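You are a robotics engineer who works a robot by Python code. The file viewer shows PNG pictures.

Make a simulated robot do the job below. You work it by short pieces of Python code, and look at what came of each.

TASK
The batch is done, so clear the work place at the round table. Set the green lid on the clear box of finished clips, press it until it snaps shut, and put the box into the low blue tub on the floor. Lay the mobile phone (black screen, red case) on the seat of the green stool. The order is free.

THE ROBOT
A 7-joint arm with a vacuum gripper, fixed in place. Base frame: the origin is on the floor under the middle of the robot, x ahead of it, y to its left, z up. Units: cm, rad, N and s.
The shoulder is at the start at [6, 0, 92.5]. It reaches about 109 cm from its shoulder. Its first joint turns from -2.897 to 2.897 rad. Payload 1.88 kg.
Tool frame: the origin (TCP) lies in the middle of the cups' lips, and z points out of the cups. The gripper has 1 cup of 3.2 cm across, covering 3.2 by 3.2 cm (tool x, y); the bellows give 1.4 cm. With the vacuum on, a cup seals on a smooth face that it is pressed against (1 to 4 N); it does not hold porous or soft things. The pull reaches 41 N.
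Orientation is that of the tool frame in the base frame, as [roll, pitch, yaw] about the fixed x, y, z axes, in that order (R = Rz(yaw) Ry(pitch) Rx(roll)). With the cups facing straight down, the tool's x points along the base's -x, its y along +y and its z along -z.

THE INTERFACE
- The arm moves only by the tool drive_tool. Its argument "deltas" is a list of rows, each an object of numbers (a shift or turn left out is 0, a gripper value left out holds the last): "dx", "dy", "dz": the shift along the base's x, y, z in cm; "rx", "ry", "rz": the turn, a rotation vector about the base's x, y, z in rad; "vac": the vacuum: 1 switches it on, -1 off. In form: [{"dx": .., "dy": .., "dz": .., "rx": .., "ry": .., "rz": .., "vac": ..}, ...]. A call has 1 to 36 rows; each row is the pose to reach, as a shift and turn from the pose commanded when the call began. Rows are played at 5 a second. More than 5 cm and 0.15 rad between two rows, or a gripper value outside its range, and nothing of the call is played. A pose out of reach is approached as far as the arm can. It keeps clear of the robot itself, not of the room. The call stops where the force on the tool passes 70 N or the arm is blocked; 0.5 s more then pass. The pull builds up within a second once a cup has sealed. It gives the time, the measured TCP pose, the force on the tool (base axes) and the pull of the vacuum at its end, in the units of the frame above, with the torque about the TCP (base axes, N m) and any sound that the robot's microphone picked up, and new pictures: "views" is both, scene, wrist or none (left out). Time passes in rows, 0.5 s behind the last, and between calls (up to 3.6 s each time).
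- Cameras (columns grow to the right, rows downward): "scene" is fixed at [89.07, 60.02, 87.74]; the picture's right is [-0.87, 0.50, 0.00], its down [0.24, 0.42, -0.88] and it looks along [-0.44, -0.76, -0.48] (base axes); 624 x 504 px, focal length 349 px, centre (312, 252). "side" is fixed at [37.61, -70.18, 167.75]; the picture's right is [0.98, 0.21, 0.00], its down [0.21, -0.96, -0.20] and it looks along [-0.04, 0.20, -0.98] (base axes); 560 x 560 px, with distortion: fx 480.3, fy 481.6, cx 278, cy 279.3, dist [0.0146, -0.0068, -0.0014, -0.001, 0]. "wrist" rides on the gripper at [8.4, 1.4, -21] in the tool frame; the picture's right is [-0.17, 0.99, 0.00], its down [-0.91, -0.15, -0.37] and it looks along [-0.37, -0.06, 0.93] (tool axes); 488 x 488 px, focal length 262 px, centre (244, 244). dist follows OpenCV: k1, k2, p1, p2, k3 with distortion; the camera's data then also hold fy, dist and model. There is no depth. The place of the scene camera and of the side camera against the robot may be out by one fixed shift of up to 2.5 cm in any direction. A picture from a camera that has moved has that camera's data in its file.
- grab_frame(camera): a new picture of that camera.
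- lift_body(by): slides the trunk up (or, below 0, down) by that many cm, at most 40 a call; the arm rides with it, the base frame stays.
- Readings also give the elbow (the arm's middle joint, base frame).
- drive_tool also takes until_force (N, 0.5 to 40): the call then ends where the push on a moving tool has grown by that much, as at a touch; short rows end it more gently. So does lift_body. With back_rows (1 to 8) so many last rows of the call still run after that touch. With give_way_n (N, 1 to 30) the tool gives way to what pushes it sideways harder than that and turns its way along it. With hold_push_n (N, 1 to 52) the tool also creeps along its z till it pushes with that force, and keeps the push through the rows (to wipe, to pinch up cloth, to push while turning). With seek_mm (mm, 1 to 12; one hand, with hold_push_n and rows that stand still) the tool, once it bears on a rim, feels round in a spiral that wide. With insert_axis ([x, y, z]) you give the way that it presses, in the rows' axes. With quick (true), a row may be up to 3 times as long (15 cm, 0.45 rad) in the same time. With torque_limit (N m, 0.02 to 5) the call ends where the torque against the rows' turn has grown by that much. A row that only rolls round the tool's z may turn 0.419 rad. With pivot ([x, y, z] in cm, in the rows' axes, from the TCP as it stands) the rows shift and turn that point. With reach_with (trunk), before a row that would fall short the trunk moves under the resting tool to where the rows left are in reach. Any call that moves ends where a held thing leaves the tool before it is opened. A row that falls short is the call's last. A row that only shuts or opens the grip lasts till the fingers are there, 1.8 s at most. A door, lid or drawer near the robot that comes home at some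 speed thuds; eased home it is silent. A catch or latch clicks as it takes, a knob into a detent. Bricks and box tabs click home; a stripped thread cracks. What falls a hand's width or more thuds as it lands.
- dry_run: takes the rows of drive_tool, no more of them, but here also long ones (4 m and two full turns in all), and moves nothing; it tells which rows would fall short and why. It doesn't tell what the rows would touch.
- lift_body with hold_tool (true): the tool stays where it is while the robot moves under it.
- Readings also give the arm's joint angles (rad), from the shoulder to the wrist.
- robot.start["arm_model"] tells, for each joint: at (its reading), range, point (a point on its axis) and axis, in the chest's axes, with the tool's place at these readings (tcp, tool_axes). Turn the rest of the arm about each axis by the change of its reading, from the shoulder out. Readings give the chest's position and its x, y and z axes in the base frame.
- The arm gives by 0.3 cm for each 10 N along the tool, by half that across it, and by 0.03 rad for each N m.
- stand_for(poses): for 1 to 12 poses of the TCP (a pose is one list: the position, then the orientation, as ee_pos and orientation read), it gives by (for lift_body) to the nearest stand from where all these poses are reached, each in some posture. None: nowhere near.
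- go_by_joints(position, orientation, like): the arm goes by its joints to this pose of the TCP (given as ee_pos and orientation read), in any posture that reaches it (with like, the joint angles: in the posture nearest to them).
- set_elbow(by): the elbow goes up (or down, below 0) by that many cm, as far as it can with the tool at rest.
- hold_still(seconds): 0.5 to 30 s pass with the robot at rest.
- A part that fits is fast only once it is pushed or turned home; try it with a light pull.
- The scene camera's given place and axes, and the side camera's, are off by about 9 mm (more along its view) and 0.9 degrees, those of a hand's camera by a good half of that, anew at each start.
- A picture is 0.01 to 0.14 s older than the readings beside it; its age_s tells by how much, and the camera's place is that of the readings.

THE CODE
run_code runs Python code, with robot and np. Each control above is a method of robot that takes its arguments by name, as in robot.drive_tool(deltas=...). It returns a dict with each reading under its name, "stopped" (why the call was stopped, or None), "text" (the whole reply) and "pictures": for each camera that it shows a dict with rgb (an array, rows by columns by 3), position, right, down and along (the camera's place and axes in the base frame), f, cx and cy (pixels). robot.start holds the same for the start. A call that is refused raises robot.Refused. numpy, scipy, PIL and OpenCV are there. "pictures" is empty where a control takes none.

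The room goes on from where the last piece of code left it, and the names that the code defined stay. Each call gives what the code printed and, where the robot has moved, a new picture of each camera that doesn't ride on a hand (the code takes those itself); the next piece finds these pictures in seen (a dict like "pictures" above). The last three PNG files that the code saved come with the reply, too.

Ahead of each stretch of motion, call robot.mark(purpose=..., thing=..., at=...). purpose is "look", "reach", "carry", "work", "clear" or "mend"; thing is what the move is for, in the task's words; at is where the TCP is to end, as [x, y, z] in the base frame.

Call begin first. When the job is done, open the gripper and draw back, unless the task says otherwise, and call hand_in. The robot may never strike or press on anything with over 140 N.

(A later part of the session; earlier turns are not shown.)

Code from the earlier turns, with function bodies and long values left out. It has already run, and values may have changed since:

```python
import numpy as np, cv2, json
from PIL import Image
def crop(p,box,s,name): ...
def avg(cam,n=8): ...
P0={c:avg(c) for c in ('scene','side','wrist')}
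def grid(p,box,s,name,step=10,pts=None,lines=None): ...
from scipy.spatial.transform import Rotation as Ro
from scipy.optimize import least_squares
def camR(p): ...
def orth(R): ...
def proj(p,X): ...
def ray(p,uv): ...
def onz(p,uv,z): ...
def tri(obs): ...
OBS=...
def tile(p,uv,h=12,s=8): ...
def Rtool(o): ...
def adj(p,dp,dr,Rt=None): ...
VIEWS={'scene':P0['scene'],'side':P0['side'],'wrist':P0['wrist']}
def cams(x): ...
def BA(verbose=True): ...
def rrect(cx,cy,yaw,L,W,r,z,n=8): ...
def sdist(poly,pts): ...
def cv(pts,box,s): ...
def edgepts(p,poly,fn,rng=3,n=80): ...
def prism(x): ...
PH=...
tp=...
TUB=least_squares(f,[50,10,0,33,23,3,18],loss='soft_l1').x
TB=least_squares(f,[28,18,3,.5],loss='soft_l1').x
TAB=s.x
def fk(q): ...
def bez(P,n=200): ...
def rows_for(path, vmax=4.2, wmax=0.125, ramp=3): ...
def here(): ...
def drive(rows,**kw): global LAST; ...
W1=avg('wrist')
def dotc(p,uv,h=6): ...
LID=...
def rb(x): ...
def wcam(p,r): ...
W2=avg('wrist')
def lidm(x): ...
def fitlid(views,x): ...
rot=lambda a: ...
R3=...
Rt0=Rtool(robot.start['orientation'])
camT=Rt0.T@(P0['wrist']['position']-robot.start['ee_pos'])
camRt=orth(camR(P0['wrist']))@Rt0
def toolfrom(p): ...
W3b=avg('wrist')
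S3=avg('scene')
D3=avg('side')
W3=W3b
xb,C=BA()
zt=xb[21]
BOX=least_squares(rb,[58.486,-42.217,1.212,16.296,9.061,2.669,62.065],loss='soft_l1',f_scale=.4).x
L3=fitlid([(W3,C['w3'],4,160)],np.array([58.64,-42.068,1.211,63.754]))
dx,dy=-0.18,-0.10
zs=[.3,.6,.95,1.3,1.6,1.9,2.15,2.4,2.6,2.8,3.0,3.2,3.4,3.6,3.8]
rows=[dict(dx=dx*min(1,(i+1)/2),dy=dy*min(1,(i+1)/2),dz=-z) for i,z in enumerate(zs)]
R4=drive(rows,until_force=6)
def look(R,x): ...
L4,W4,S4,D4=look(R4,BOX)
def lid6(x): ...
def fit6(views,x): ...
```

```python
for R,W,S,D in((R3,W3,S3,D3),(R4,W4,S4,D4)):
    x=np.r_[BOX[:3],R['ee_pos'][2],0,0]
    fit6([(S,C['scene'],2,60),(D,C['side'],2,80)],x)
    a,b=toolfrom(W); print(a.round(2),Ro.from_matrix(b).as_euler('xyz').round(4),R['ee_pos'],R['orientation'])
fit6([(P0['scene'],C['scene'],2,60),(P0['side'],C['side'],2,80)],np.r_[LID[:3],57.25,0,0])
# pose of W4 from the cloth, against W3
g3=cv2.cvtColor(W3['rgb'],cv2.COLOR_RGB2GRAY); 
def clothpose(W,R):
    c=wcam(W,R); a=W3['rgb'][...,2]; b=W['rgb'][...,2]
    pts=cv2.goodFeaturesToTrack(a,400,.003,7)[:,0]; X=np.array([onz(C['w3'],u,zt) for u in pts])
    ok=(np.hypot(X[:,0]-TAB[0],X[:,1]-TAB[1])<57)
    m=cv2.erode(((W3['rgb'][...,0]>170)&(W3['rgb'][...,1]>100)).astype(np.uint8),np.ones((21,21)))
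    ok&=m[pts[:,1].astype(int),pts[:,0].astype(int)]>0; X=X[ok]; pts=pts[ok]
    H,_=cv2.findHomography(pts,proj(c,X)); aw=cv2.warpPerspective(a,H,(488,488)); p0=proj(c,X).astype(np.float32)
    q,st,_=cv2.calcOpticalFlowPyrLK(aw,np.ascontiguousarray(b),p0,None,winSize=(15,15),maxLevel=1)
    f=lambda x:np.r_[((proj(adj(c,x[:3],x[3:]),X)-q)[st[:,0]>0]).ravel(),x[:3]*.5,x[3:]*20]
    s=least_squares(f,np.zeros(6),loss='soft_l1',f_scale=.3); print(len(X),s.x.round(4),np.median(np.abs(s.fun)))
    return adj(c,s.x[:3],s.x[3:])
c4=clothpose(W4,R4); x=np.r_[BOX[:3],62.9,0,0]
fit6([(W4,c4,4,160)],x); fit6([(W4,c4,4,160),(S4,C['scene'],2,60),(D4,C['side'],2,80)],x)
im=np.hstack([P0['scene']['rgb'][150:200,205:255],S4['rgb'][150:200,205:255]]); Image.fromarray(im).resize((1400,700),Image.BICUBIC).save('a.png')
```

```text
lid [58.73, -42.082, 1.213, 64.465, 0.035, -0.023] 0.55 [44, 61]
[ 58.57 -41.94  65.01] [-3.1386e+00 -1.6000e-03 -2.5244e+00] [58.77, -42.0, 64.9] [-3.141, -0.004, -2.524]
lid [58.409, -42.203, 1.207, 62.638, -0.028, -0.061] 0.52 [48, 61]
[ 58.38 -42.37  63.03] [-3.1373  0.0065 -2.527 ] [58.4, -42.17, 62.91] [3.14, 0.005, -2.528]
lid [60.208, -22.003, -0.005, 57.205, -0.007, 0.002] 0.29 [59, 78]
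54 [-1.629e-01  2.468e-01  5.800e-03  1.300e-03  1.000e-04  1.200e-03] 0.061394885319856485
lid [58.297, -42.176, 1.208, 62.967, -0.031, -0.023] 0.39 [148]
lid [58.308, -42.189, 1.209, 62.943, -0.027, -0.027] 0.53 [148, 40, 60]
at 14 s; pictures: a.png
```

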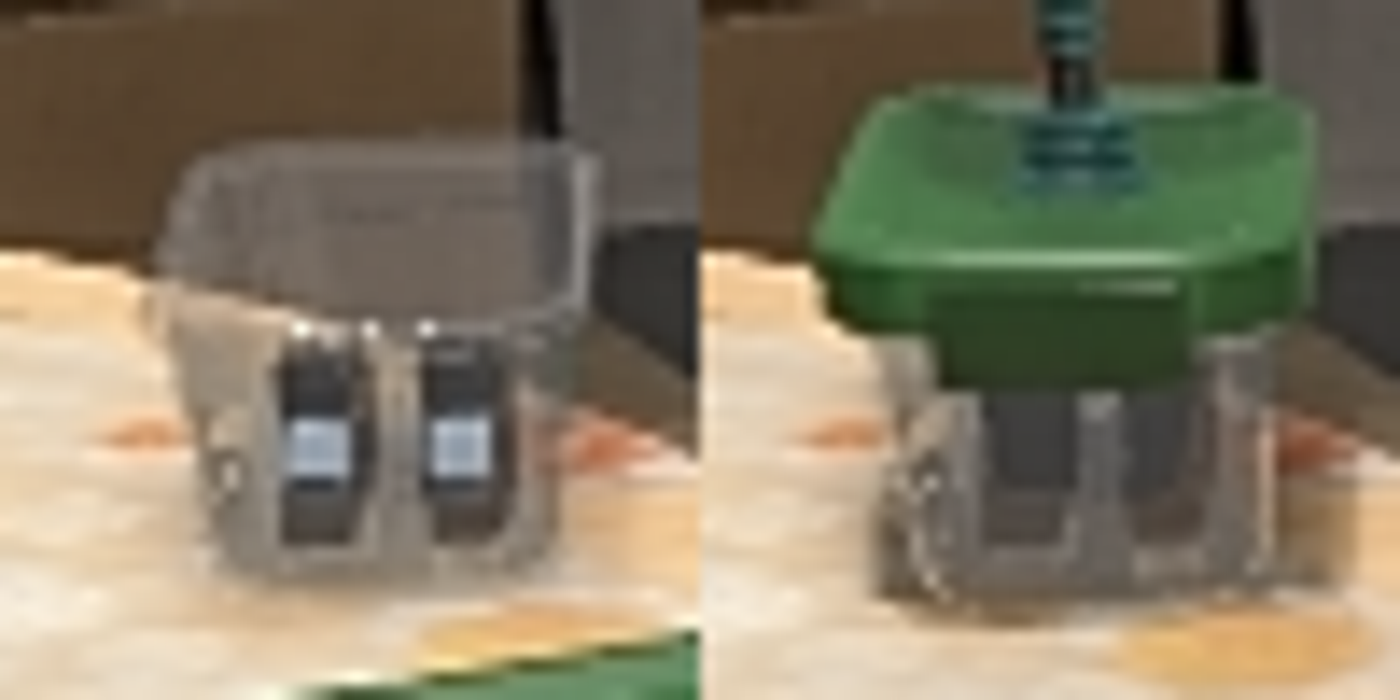

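```python
robot.mark(purpose='work',thing='green lid',at=[58.56,-42.1,62.0])
rows=[dict(dx=.15,dy=.08,dz=0)]+[dict(dx=.15,dy=.08,dz=-.15*(i+1)) for i in range(14)]
R5=drive(rows,until_force=14)
def look6(R):
    W=avg('wrist');S=avg('scene');D=avg('side');c=clothpose(W,R)
    x=fit6([(W,c,4,160),(S,C['scene'],2,60),(D,C['side'],2,80)],np.r_[BOX[:3],R['ee_pos'][2],0,0])
    im=np.hstack([S4['rgb'][140:200,205:255],S['rgb'][140:200,205:255]]); Image.fromarray(im).resize((1400,840),Image.BICUBIC).save('a.png')
    grid(W,(130,110,370,370),4,'b.png',20,lines=[proj(c,rrect(*BOX)),proj(c,lid6(x))])
    return x,W,S,D
L5,W5,S5,D5=look6(R5)
```

```text
t: 16.4
ee_pos: [58.49, -42.17, 62.25]
orientation: [-3.137, -0.009, -2.529]
contact_force: [0.7, 0.6, 2.1]
torque: [-0.07, 0.06, -0.02]
pull: 41.2
joint angles: [0.672, 0.784, 0.356, 1.035, -0.319, 1.136, -1.587]
elbow: [32.31, -21.15, 111.3]
joints allow a turn about the tool's z of: [4.538, -1.396]
trunk travel left (down, up): [-36.8, 22.2]
chest position: [0.01, 0.02, 92.43]
chest axes: [[1.0, -0.0001, 0.0006], [0.0001, 1.0, -0.0005], [-0.0006, 0.0005, 1.0]]
heard: snap
stopped in row 11: the force on the tool changed by as much as was asked; the commanded pose now lies on the row's line, as far along as the tool got
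54 [-0.0478  0.0528  0.0591 -0.     -0.0014 -0.0001] 0.042148252567912436
lid [58.445, -42.181, 1.204, 62.428, -0.011, -0.006] 0.45 [147, 43, 60]
at 16 s; pictures: scene, side, a.png, b.png
```

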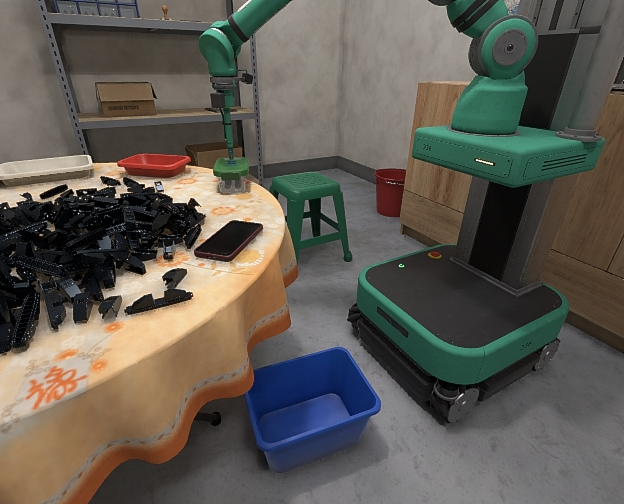

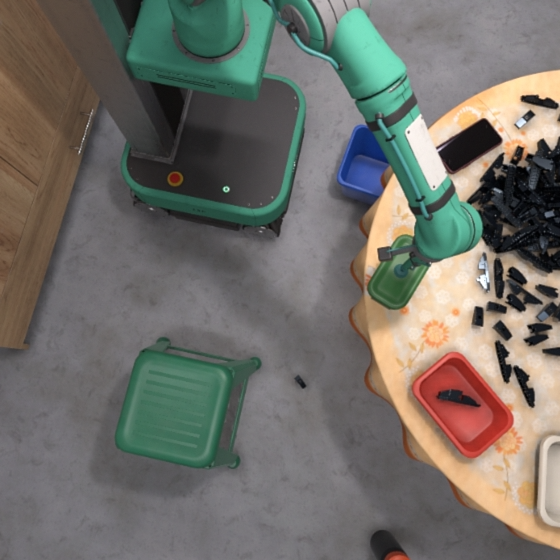

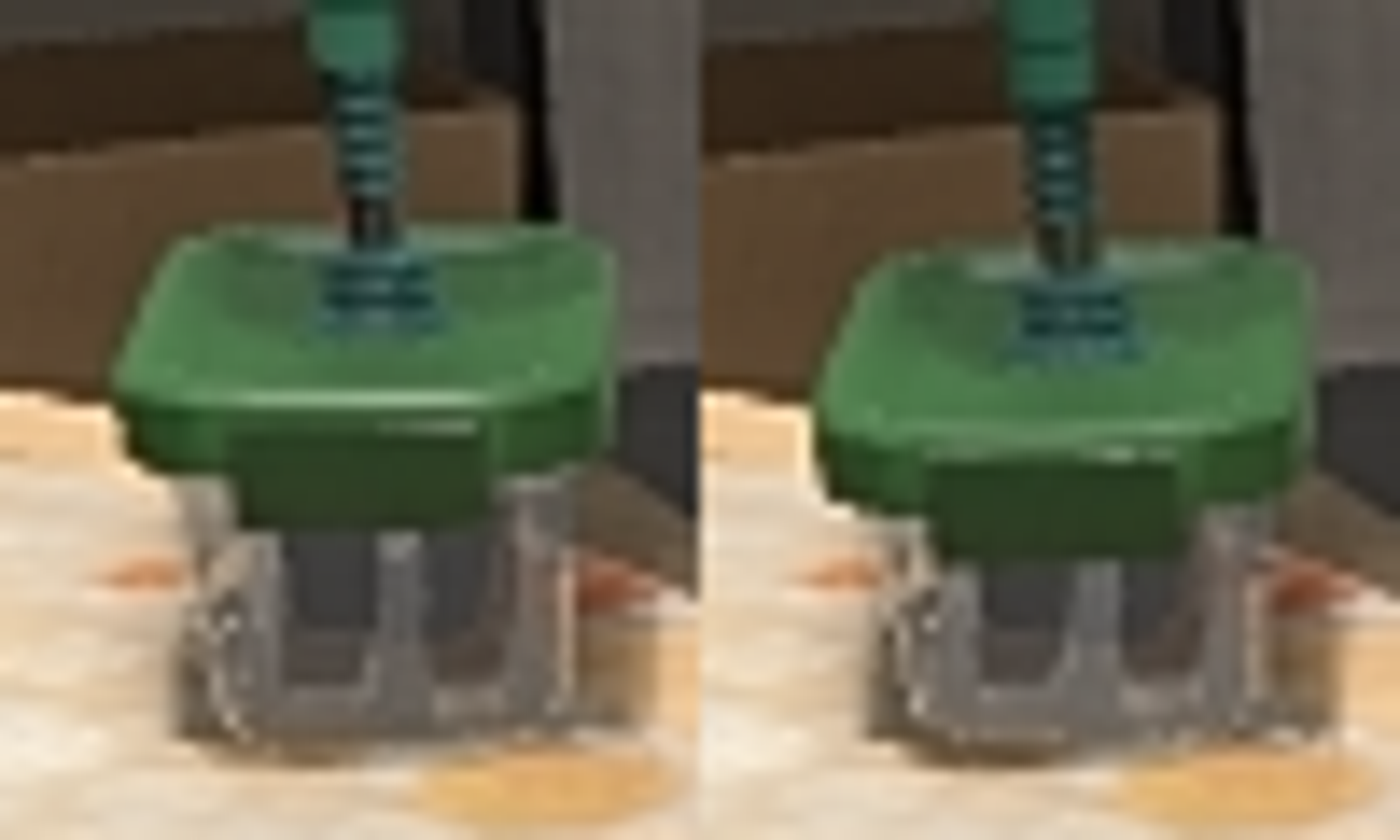

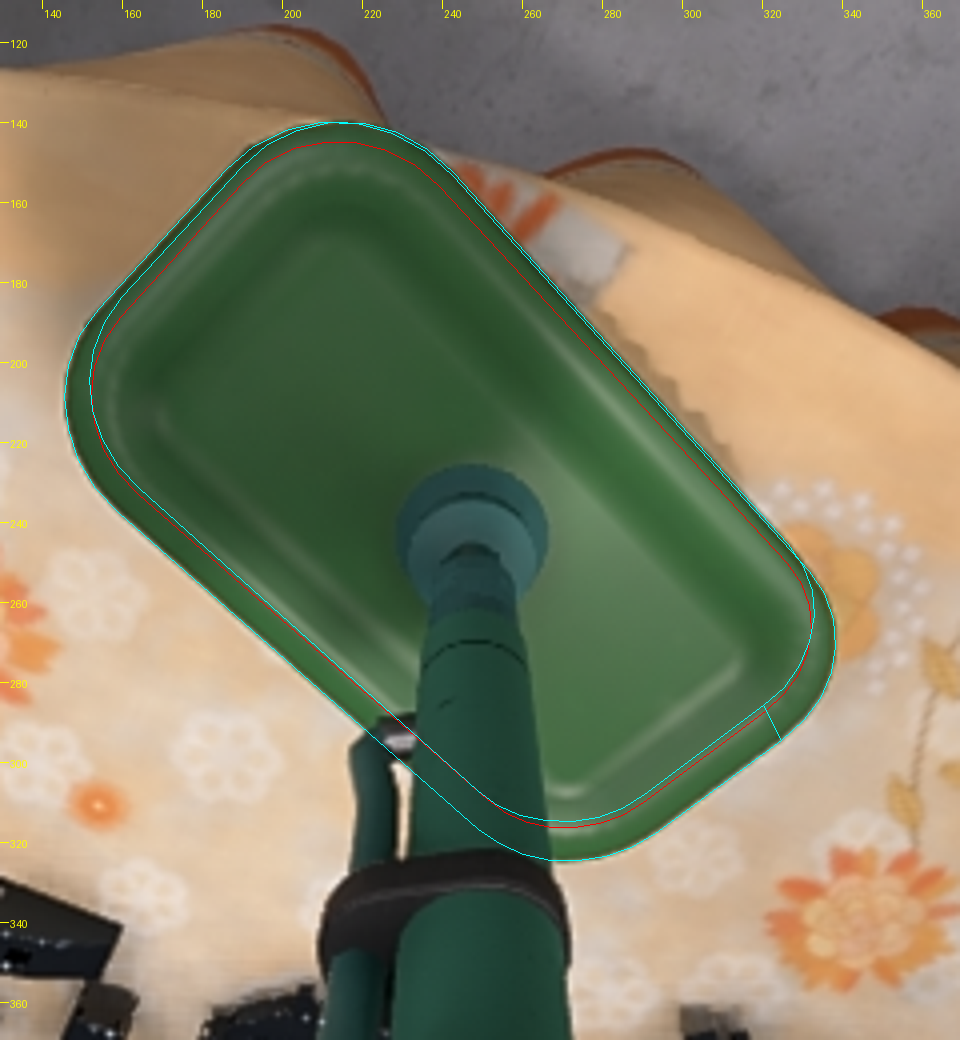

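```python
robot.mark(purpose='work',thing='green lid',at=[58.5,-42.17,61.8])
R6=drive([dict(dz=-.25*(i+1)) for i in range(10)],until_force=22)
L6,W6,S6,D6=look6(R6)
robot.mark(purpose='work',thing='clear box with green lid',at=[58.5,-42.17,65.2])
dz=65.2-R6['ee_pos'][2]
R7=drive([dict(dz=dz*t) for t in (.08,.2,.38,.6,.82,1,1,1)])
L7,W7,S7,D7=look6(R7)
im=np.hstack([S6['rgb'][140:200,205:255],S7['rgb'][140:200,205:255]]); Image.fromarray(im).resize((1400,840),Image.BICUBIC).save('a.png')
```

```text
t: 18.6
ee_pos: [58.52, -42.06, 62.03]
orientation: [-3.137, -0.004, -2.525]
contact_force: [1.4, 0.8, 2.0]
torque: [-0.04, 0.15, 0.03]
pull: 41.0
joint angles: [0.674, 0.787, 0.358, 1.033, -0.312, 1.129, -1.593]
elbow: [32.47, -21.15, 111.01]
joints allow a turn about the tool's z of: [4.538, -1.396]
trunk travel left (down, up): [-36.8, 22.2]
chest position: [0.02, 0.01, 92.42]
chest axes: [[1.0, 0.0, 0.0006], [0.0, 1.0, -0.0004], [-0.0006, 0.0004, 1.0]]
stopped in row 8: the force on the tool changed by as much as was asked; the commanded pose now lies on the row's line, as far along as the tool got
54 [ 0.0567  0.0983  0.0107 -0.0006 -0.0035  0.0024] 0.05516185146510111
lid [58.507, -42.169, 1.208, 62.371, -0.008, -0.0] 0.47 [147, 42, 60]
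t: 20.3
ee_pos: [58.5, -42.07, 65.06]
orientation: [-3.141, 0.001, -2.526]
contact_force: [-0.9, 0.7, -0.6]
mean force: [-0.12, 0.06, -1.2]
torque: [0.01, -0.01, -0.01]
pull: 40.4
joint angles: [0.675, 0.75, 0.339, 1.045, -0.323, 1.182, -1.616]
elbow: [31.89, -20.36, 112.47]
joints allow a turn about the tool's z of: [4.538, -1.396]
trunk travel left (down, up): [-36.8, 22.2]
chest position: [0.01, 0.01, 92.44]
chest axes: [[1.0, 0.0, 0.0005], [0.0, 1.0, -0.0003], [-0.0005, 0.0003, 1.0]]
54 [ 0.0568  0.0959  0.0576  0.001  -0.0016  0.0017] 0.05639377192306938
lid [58.461, -42.138, 1.209, 65.375, -0.015, -0.014] 0.49 [147, 41, 61]
at 20 s; pictures: scene, side, b.png, a.png
```

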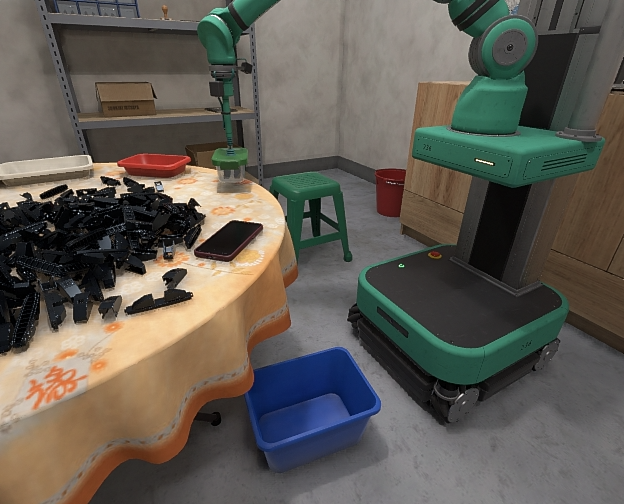

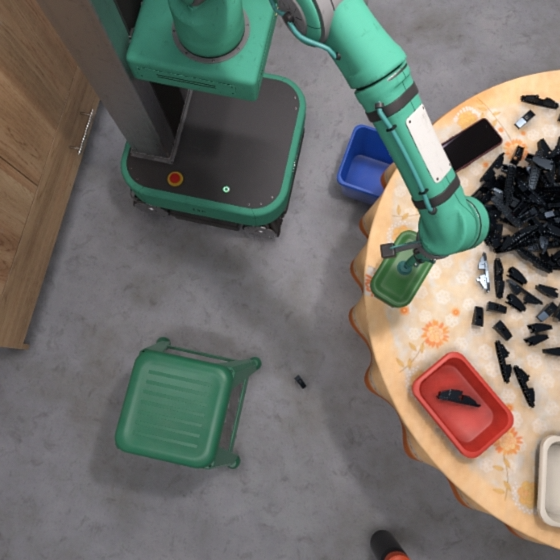

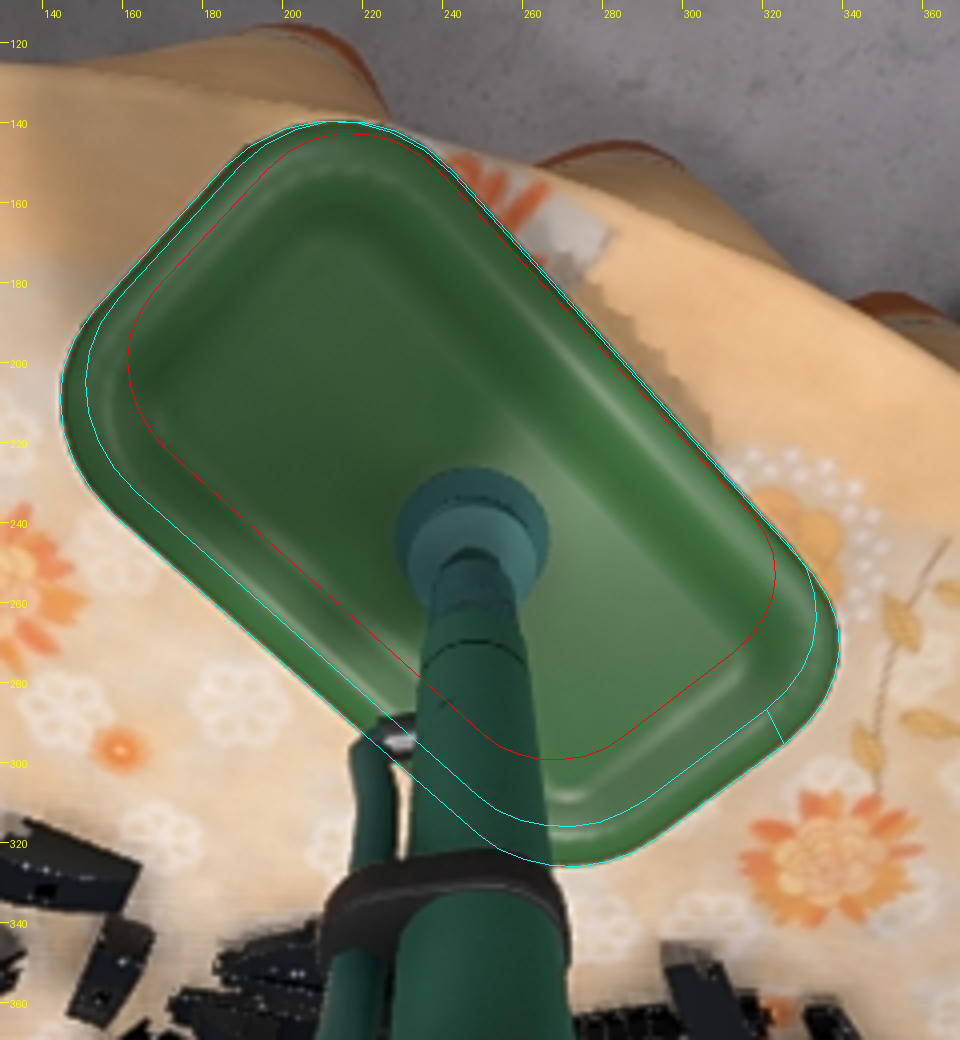

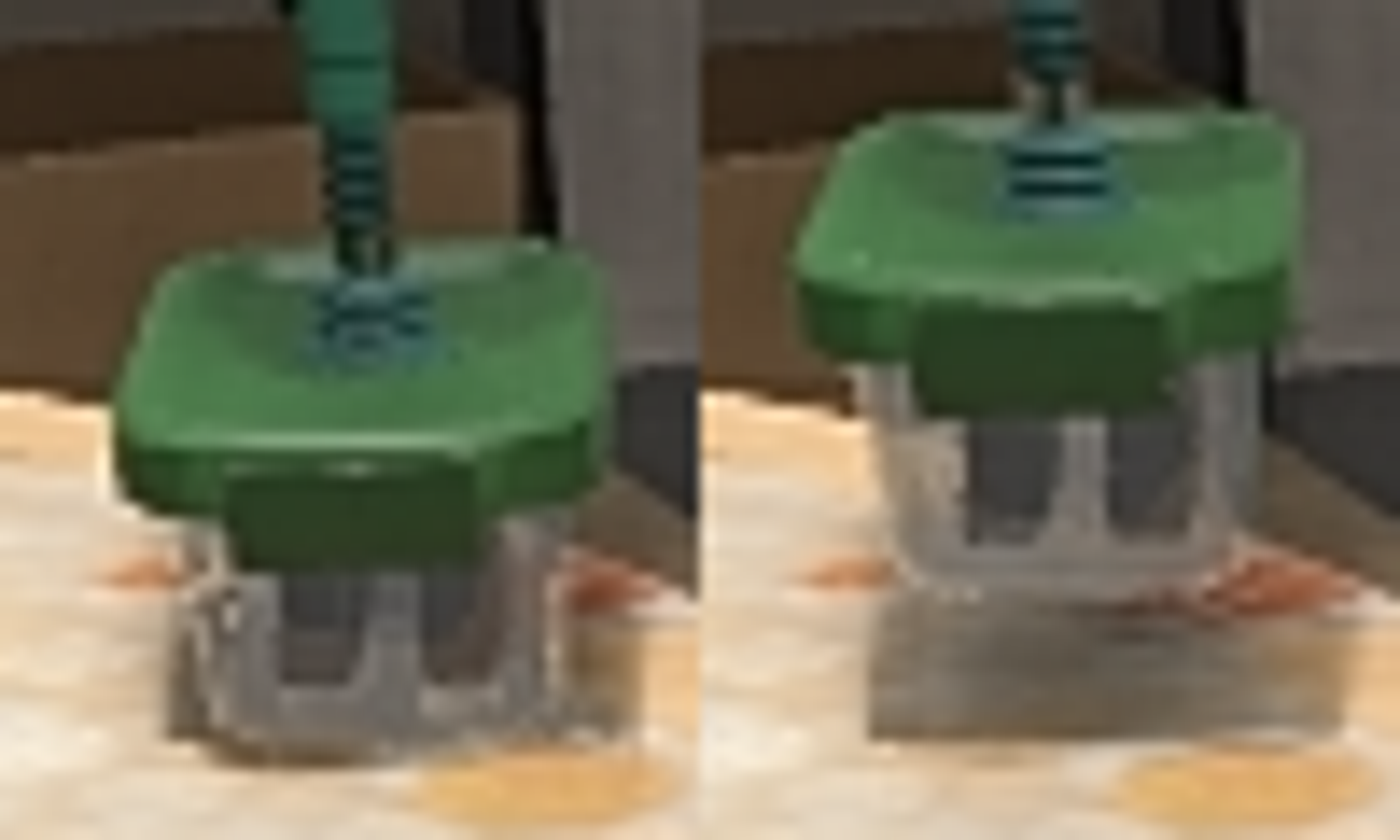

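```python
tp['w1']=cv([(600,2),(560,35),(520,70),(507,100),(520,140),(550,190),(735,10),(790,140)],(0,0),2)
f=lambda x:np.concatenate([sdist(proj(C[c],rrect(*x)),p) for c,p in tp.items()])
TUB=least_squares(f,TUB,loss='soft_l1').x; print('tub',TUB.round(2),f(TUB).round(1))
for u in [(321,206),(335,217),(352,234),(365,232),(378,229),(385,236),(407,262)]: print(onz(C['wrist'],u,39).round(1),end=' ')
print()
for u in [(388,84),(400,73),(415,67),(450,65),(480,66)]: print(onz(C['w1'],u,39).round(1),end=' ')
print()
TG=TUB[:2]+rot(TUB[2])@[-3.2,2.3]; print('target',TG)
h=here(); psiT=h[3]+(TUB[2]-L7[2])
path=bez([h,[56,-38,67.5,h[3]-.1],[46,-15,68,-.3],[48.5,TG[1],66,psiT],[48.5,TG[1],58,psiT]])
rows=rows_for(path,vmax=3.8); print(len(rows)); print((np.array([[a['dx'],a['dy'],a['dz'],a['rz']] for a in rows])+h).round(1))
d=robot.dry_run(deltas=rows); print(d['text'])
if not d['would fall short']:
    robot.mark(purpose='carry',thing='clear box with green lid',at=[TG[0],TG[1],6.6])
    R8=drive(rows); W8=avg('wrist',3); c8=wcam(W8,R8)
    grid(W8,(0,0,488,488),2,'a.png',40,lines=[proj(c8,rrect(*TUB)),proj(c8,rrect(*TUB[:3],*TB))])
```

```text
tub [58.54  5.37 -0.14 30.99 23.15  3.13 16.22] [-0.7 -1.  -0.7 -0.3 -0.6 -0.  -0.3 -0.5 -0.9 -0.3  0.1  0.2 -0.3  0.8
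  0.5  0.5  0.3  0.1  0.2 -0.   0.3  0.7  0.   0.  -0.  -2.  -1.5 -0.6
  0.1  0.1  0.2  1.7  1.5  0.4  0.1]
[53.8 -9.4 39. ] [57.6 -5.8 39. ] [63.5 -1.2 39. ] [63.5  2.5 39. ] [63.2  6.1 39. ] [65.7  8.1 39. ] [75.3 14.9 39. ] 
[63.   3.2 39. ] [63.1  5.2 39. ] [63.9  7.1 39. ] [67.1 10.7 39. ] [70.1 13.7 39. ] 
target [55.68977209  8.09309181]
18
[[ 58.2 -41.5  65.3   0.6]
 [ 57.3 -39.8  65.8   0.6]
 [ 56.1 -37.   66.3   0.5]
 [ 54.8 -33.6  66.6   0.4]
 [ 53.7 -30.2  66.8   0.3]
 [ 52.7 -26.8  66.9   0.2]
 [ 51.8 -23.3  66.9   0.1]
 [ 50.9 -19.8  66.8  -0. ]
 [ 50.2 -16.2  66.6  -0.1]
 [ 49.6 -12.7  66.4  -0.2]
 [ 49.1  -9.1  66.   -0.3]
 [ 48.8  -5.6  65.5  -0.4]
 [ 48.5  -2.   64.7  -0.5]
 [ 48.3   1.4  63.8  -0.6]
 [ 48.3   4.7  62.4  -0.7]
 [ 48.4   7.2  60.4  -0.7]
 [ 48.5   8.   58.7  -0.7]
 [ 48.5   8.1  58.   -0.7]]
every row is in reach
Traceback (most recent call last):
  File "code23", line 14, in <module>
    if not d['would fall short']:
           ~^^^^^^^^^^^^^^^^^^^^
KeyError: 'would fall short'
at 20 s; pictures: scene, side
```

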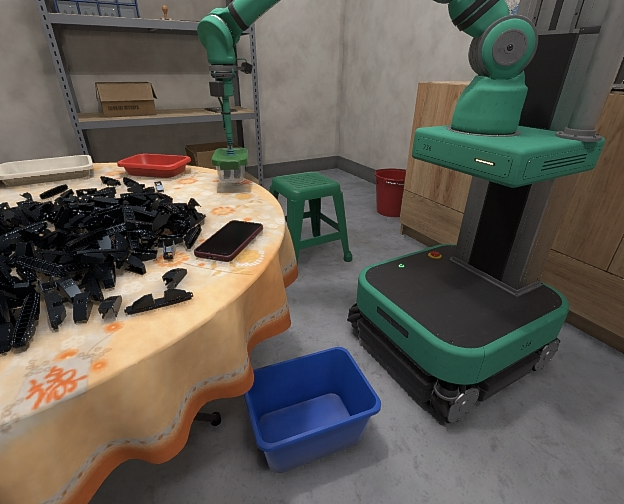

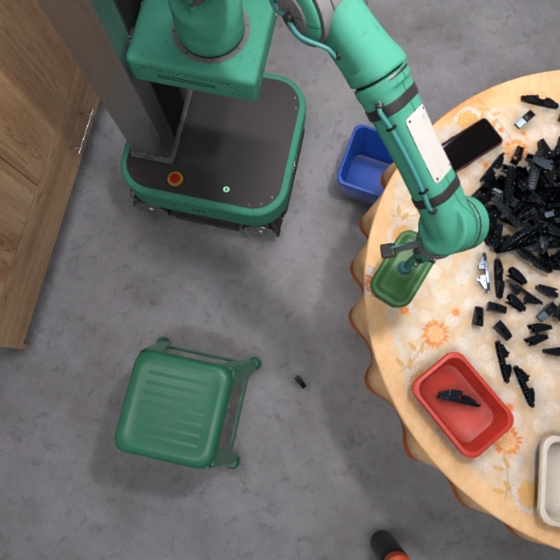

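```python
robot.mark(purpose='carry',thing='clear box with green lid',at=[TG[0],TG[1],6.6])
R8=drive(rows)
if R8['stopped'] is None and R8['pull']>30:
    LAST=R8=robot.lift_body(by=-20); print(R8['text'])
W8=avg('wrist',4); c8=wcam(W8,R8)
grid(W8,(0,0,488,488),2,'a.png',40,lines=[proj(c8,rrect(*TUB)),proj(c8,rrect(*TUB[:3],*TB))])
```

```text
t: 24.2
ee_pos: [48.58, 8.23, 57.96]
orientation: [3.142, 0.001, 2.41]
contact_force: [-0.5, 1.3, -1.5]
torque: [0.01, -0.04, -0.01]
pull: 41.0
joint angles: [-0.188, 0.145, 0.822, 1.672, -0.147, 0.583, 0.77]
elbow: [26.93, 4.06, 120.24]
joints allow a turn about the tool's z of: [2.269, -3.665]
trunk travel left (down, up): [-36.8, 22.2]
chest position: [0.01, 0.01, 92.44]
chest axes: [[1.0, 0.0, 0.0006], [0.0, 1.0, -0.0004], [-0.0006, 0.0004, 1.0]]
t: 27.2
ee_pos: [48.54, 8.13, 37.99]
orientation: [3.14, 0.0, 2.411]
contact_force: [0.4, -0.1, -2.5]
torque: [-0.01, -0.03, 0.0]
pull: 40.6
joint angles: [-0.188, 0.136, 0.84, 1.66, -0.148, 0.586, 0.768]
elbow: [27.14, 3.72, 100.34]
trunk travel left (down, up): [-16.8, 42.2]
chest position: [0.02, -0.01, 72.62]
chest axes: [[1.0, 0.0, 0.0006], [0.0, 1.0, -0.0003], [-0.0006, 0.0003, 1.0]]
at 27 s; pictures: scene, side, a.png
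```

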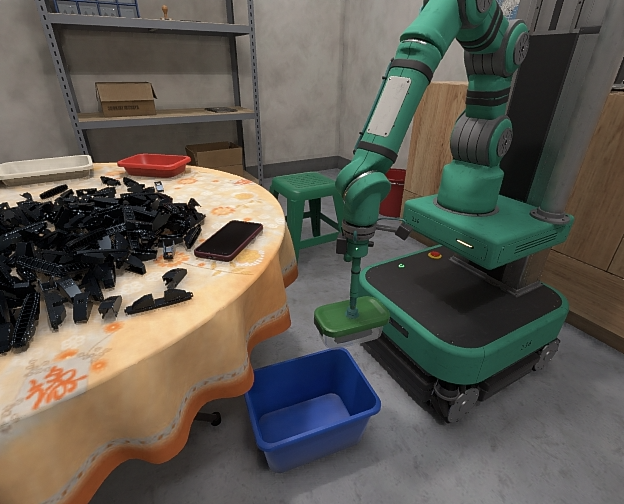

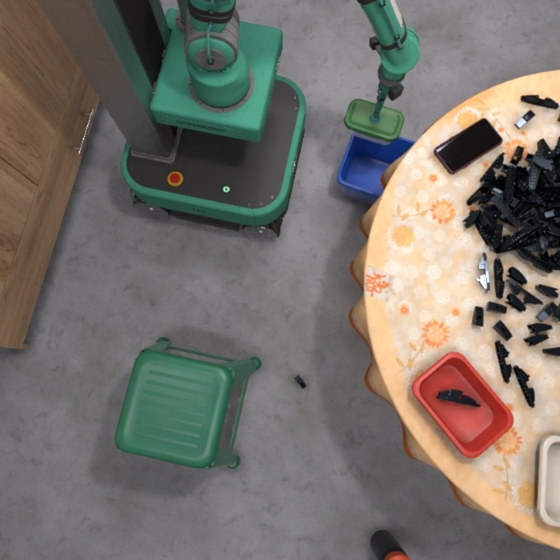

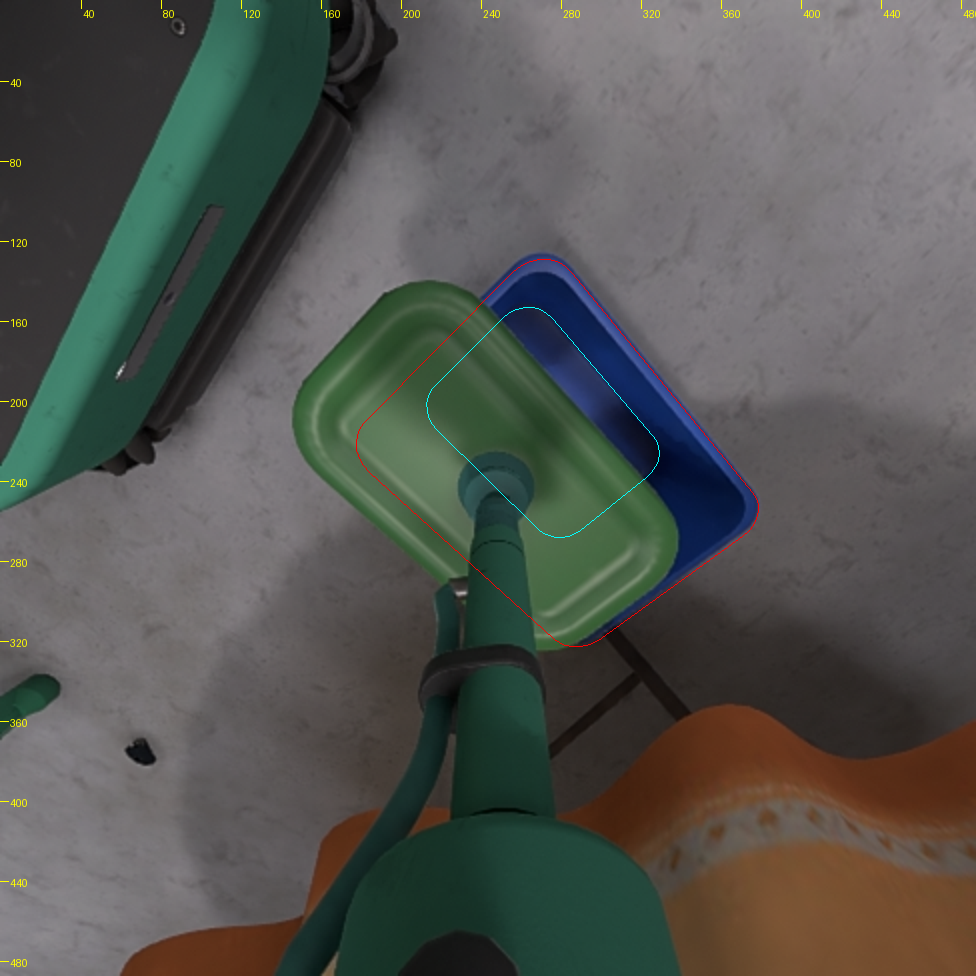

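```python
print(tri([(c8,np.array((365,352))),(C['wrist'],np.array((378,229))),(C['scene'],np.array((290,325)))]))
h=here(); TG=np.array([55.3,8.2])
path=np.vstack([bez([h,[50,8.15,30,h[3]],[TG[0],TG[1],33,h[3]],[TG[0],TG[1],24,h[3]]]),bez([[*TG,24,h[3]],[*TG,8.5,h[3]]])[1:]])
rows=rows_for(path,vmax=2.8); print((np.array([[a['dx'],a['dy'],a['dz'],a['rz']] for a in rows])+h).round(1))
d=robot.dry_run(deltas=rows+[dict(rows[-1],dz=rows[-1]['dz']-3.5)]); print(d['text'])
if 'would fall short' not in d:
    robot.mark(purpose='carry',thing='clear box with green lid',at=[TG[0],TG[1],6.5])
    R9=drive(rows)
    if R9['stopped'] is None and np.linalg.norm(R9['contact_force'])<4:
        R9=drive([dict(dz=-.3*(i+1)) for i in range(12)],until_force=3.5)
    W9=avg('wrist',4); S9=avg('scene',4)
    grid(W9,(0,0,488,488),2,'a.png',40); grid(S9,(220,240,400,490),4,'b.png',20)
```

```text
(array([63.58029762,  6.39710055, 39.48464823]), [array([-7.4, -0.4]), array([1.8, 1.5]), array([0.4, 0.8])])
[[48.6  8.1 37.5 -0.7]
 [49.   8.1 36.1 -0.7]
 [49.9  8.1 34.1 -0.7]
 [51.6  8.2 32.2 -0.7]
 [53.5  8.2 30.4 -0.7]
 [54.7  8.2 28.1 -0.7]
 [55.2  8.2 25.6 -0.7]
 [55.3  8.2 23.  -0.7]
 [55.3  8.2 20.4 -0.7]
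 [55.3  8.2 17.8 -0.7]
 [55.3  8.2 15.2 -0.7]
 [55.3  8.2 12.6 -0.7]
 [55.3  8.2 10.4 -0.7]
 [55.3  8.2  9.  -0.7]
 [55.3  8.2  8.5 -0.7]]
every row is in reach
t: 30.7
ee_pos: [55.36, 8.25, 8.42]
orientation: [3.14, 0.0, 2.411]
contact_force: [-0.3, 0.1, -1.0]
torque: [-0.02, 0.0, 0.0]
pull: 40.5
joint angles: [-0.164, 0.997, 0.841, 0.998, -0.086, 0.351, 0.805]
elbow: [40.3, 5.81, 74.35]
joints allow a turn about the tool's z of: [2.094, -3.84]
trunk travel left (down, up): [-16.8, 42.2]
chest position: [0.04, -0.0, 72.62]
chest axes: [[1.0, 0.0, 0.0003], [0.0, 1.0, -0.0004], [-0.0003, 0.0004, 1.0]]
t: 32.7
ee_pos: [55.31, 8.32, 6.73]
orientation: [-3.142, 0.0, 2.411]
contact_force: [0.4, -1.1, 0.1]
torque: [0.02, 0.02, 0.01]
pull: 41.2
joint angles: [-0.164, 1.049, 0.829, 0.962, -0.084, 0.349, 0.805]
elbow: [40.75, 5.44, 72.74]
joints allow a turn about the tool's z of: [2.094, -3.84]
trunk travel left (down, up): [-17.0, 42.0]
chest position: [0.04, -0.0, 72.61]
chest axes: [[1.0, 0.0, 0.0003], [0.0, 1.0, -0.0004], [-0.0003, 0.0004, 1.0]]
stopped in row 8: the force on the tool changed by as much as was asked; the commanded pose now lies on the row's line, as far along as the tool got
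at 33 s; pictures: scene, side, a.png, b.png
```

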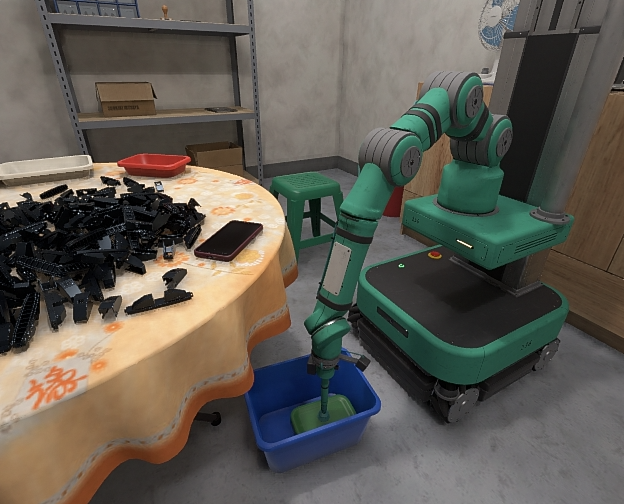

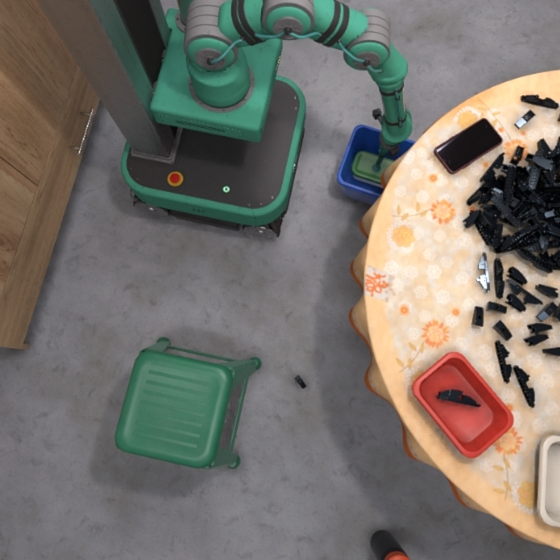

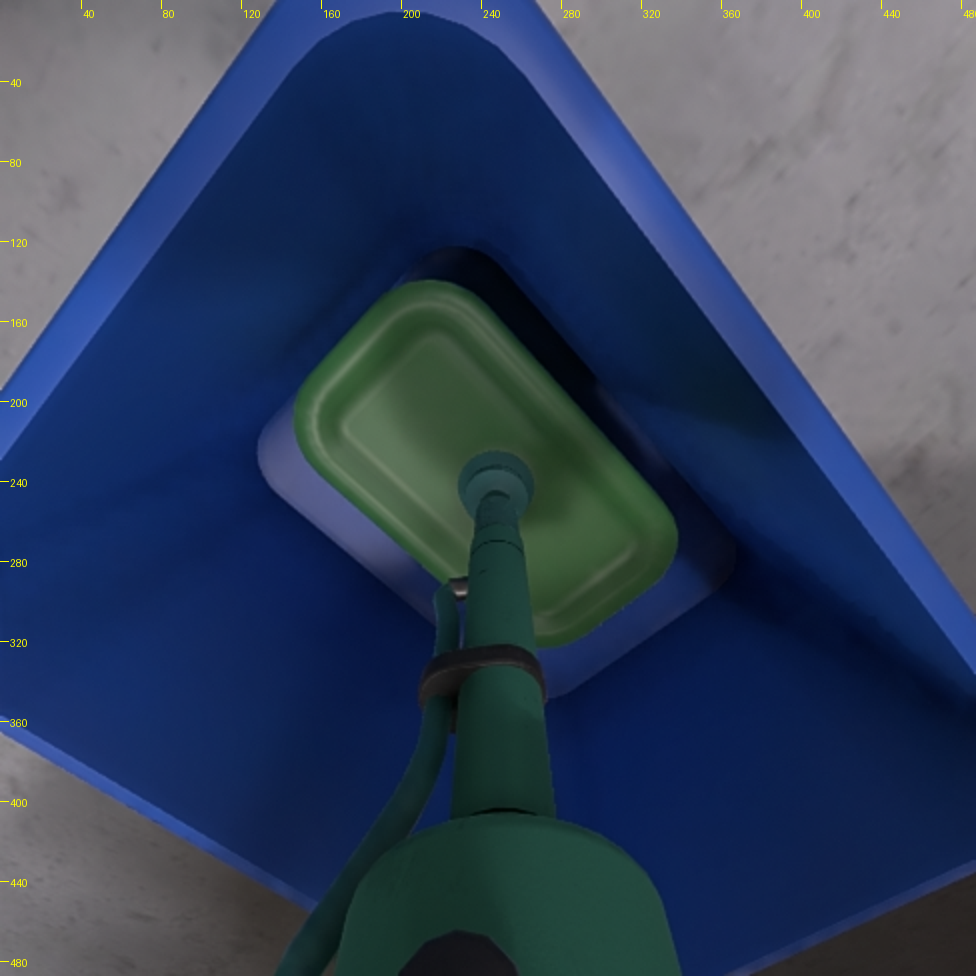

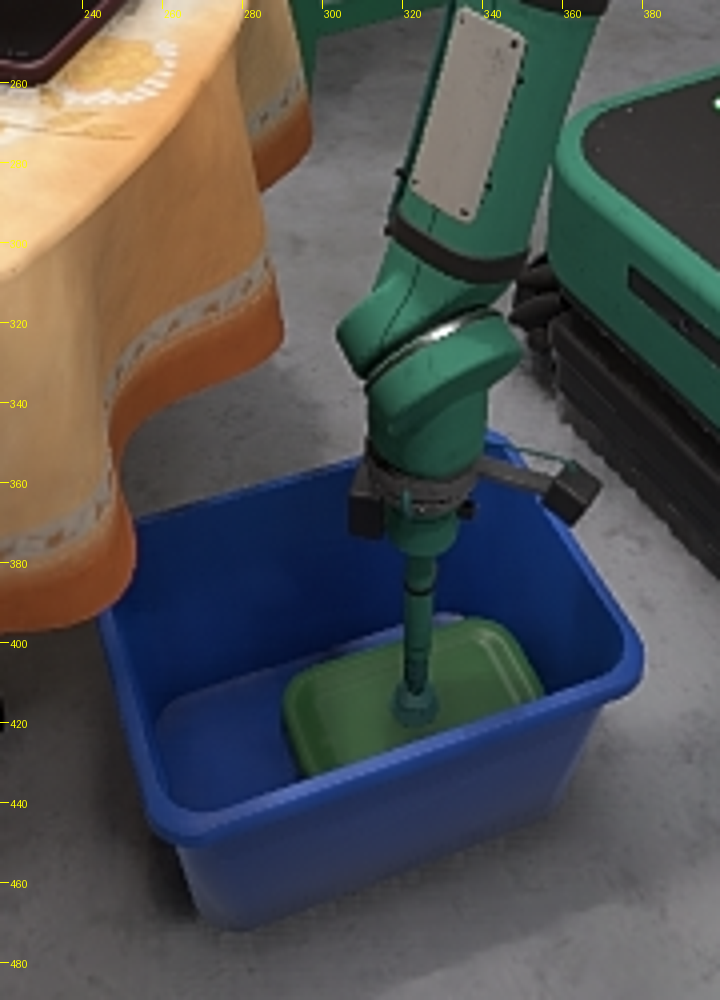

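```python
for it in range(3):
    pp={c:edgepts(VIEWS[c],proj(C[c],prism(PH)),lambda a:a[...,1]) for c in ('scene','side','wrist','w1')}
    f=lambda x:np.concatenate([sdist(proj(C[c],prism(x)),p) for c,p in pp.items()])
    PH=least_squares(f,PH,loss='soft_l1',f_scale=.3).x
print('phone',PH.round(3),np.std(f(PH)))
GP=PH[:2]+rot(PH[2])@[0,1.4]; print(GP)
robot.mark(purpose='clear',thing='clear box with green lid',at=[54.8,8.3,26.7])
rows=[dict(vac=-1)]*3+[dict(dz=z,dx=-.5*z/20,vac=-1) for z in (.4,1.5,4,7.5,11.5,15.2,18.2,20)]
R10=drive(rows); W10=avg('wrist',4); grid(W10,(100,60,400,360),3,'a.png',40)
if R10['pull']<3 and R10['stopped'] is None:
    h=here()
    path=bez([h,[54,8.5,55,h[3]],[54,8,68,h[3]],[GP[0]-1,GP[1]+1,70,h[3]],[GP[0],GP[1],60,h[3]]])
    rows=rows_for(path,vmax=4.2); print((np.array([[a['dx'],a['dy'],a['dz'],a['rz']] for a in rows])+h).round(1))
    d=robot.dry_run(deltas=rows); print(d['text'])
    if 'would fall short' not in d:
        robot.mark(purpose='reach',thing='mobile phone',at=[GP[0],GP[1],57.2])
        R11=drive(rows); W11=avg('wrist',4); c11=wcam(W11,R11)
        e=R11['ee_pos']
        grid(W11,(100,100,400,400),3,'b.png',40,lines=[proj(c11,rrect(*PH)),proj(c11,rrect(e[0],e[1],0,3.2,3.2,1.6,PH[6]))])
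```

```text
phone [71.074 -5.616  0.784 16.091  8.114  1.17  57.317] 0.47994956129460375
[70.08564349 -4.62422802]
t: 36.4
ee_pos: [54.93, 8.1, 26.81]
orientation: [-3.142, 0.0, 2.411]
contact_force: [-0.5, 0.0, 0.4]
torque: [0.03, 0.0, -0.01]
pull: 0.1
joint angles: [-0.164, 0.506, 0.848, 1.351, -0.126, 0.506, 0.764]
elbow: [35.37, 4.98, 90.26]
joints allow a turn about the tool's z of: [2.269, -3.665]
trunk travel left (down, up): [-17.0, 42.0]
chest position: [0.01, -0.07, 72.63]
chest axes: [[1.0, 0.0, -0.0007], [0.0, 1.0, -0.0005], [0.0007, 0.0005, 1.0]]
[[54.9  8.1 27.6 -0.7]
 [54.8  8.1 29.9 -0.7]
 [54.7  8.2 33.5 -0.7]
 [54.7  8.2 37.6 -0.7]
 [54.7  8.1 41.8 -0.7]
 [54.8  7.9 45.9 -0.7]
 [55.1  7.6 50.  -0.7]
 [55.7  7.  54.1 -0.7]
 [56.8  6.2 58.  -0.7]
 [58.4  4.8 61.5 -0.7]
 [60.8  2.8 64.3 -0.7]
 [63.9  0.4 65.6 -0.7]
 [67.1 -2.2 65.  -0.7]
 [69.2 -3.9 62.8 -0.7]
 [70.  -4.5 60.8 -0.7]
 [70.1 -4.6 60.  -0.7]]
every row is in reach
t: 40.1
ee_pos: [70.11, -4.42, 59.9]
orientation: [-3.142, -0.002, 2.411]
contact_force: [0.6, -0.4, -0.1]
torque: [-0.04, -0.03, -0.05]
pull: 0.0
joint angles: [0.068, 0.501, 0.339, 1.089, -0.412, 1.438, 0.25]
elbow: [32.9, -2.04, 100.1]
joints allow a turn about the tool's z of: [2.793, -3.142]
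trunk travel left (down, up): [-17.0, 42.0]
chest position: [0.02, -0.09, 72.63]
chest axes: [[1.0, 0.0, -0.0009], [0.0, 1.0, -0.0003], [0.0009, 0.0003, 1.0]]
at 40 s; pictures: scene, side, a.png, b.png
```

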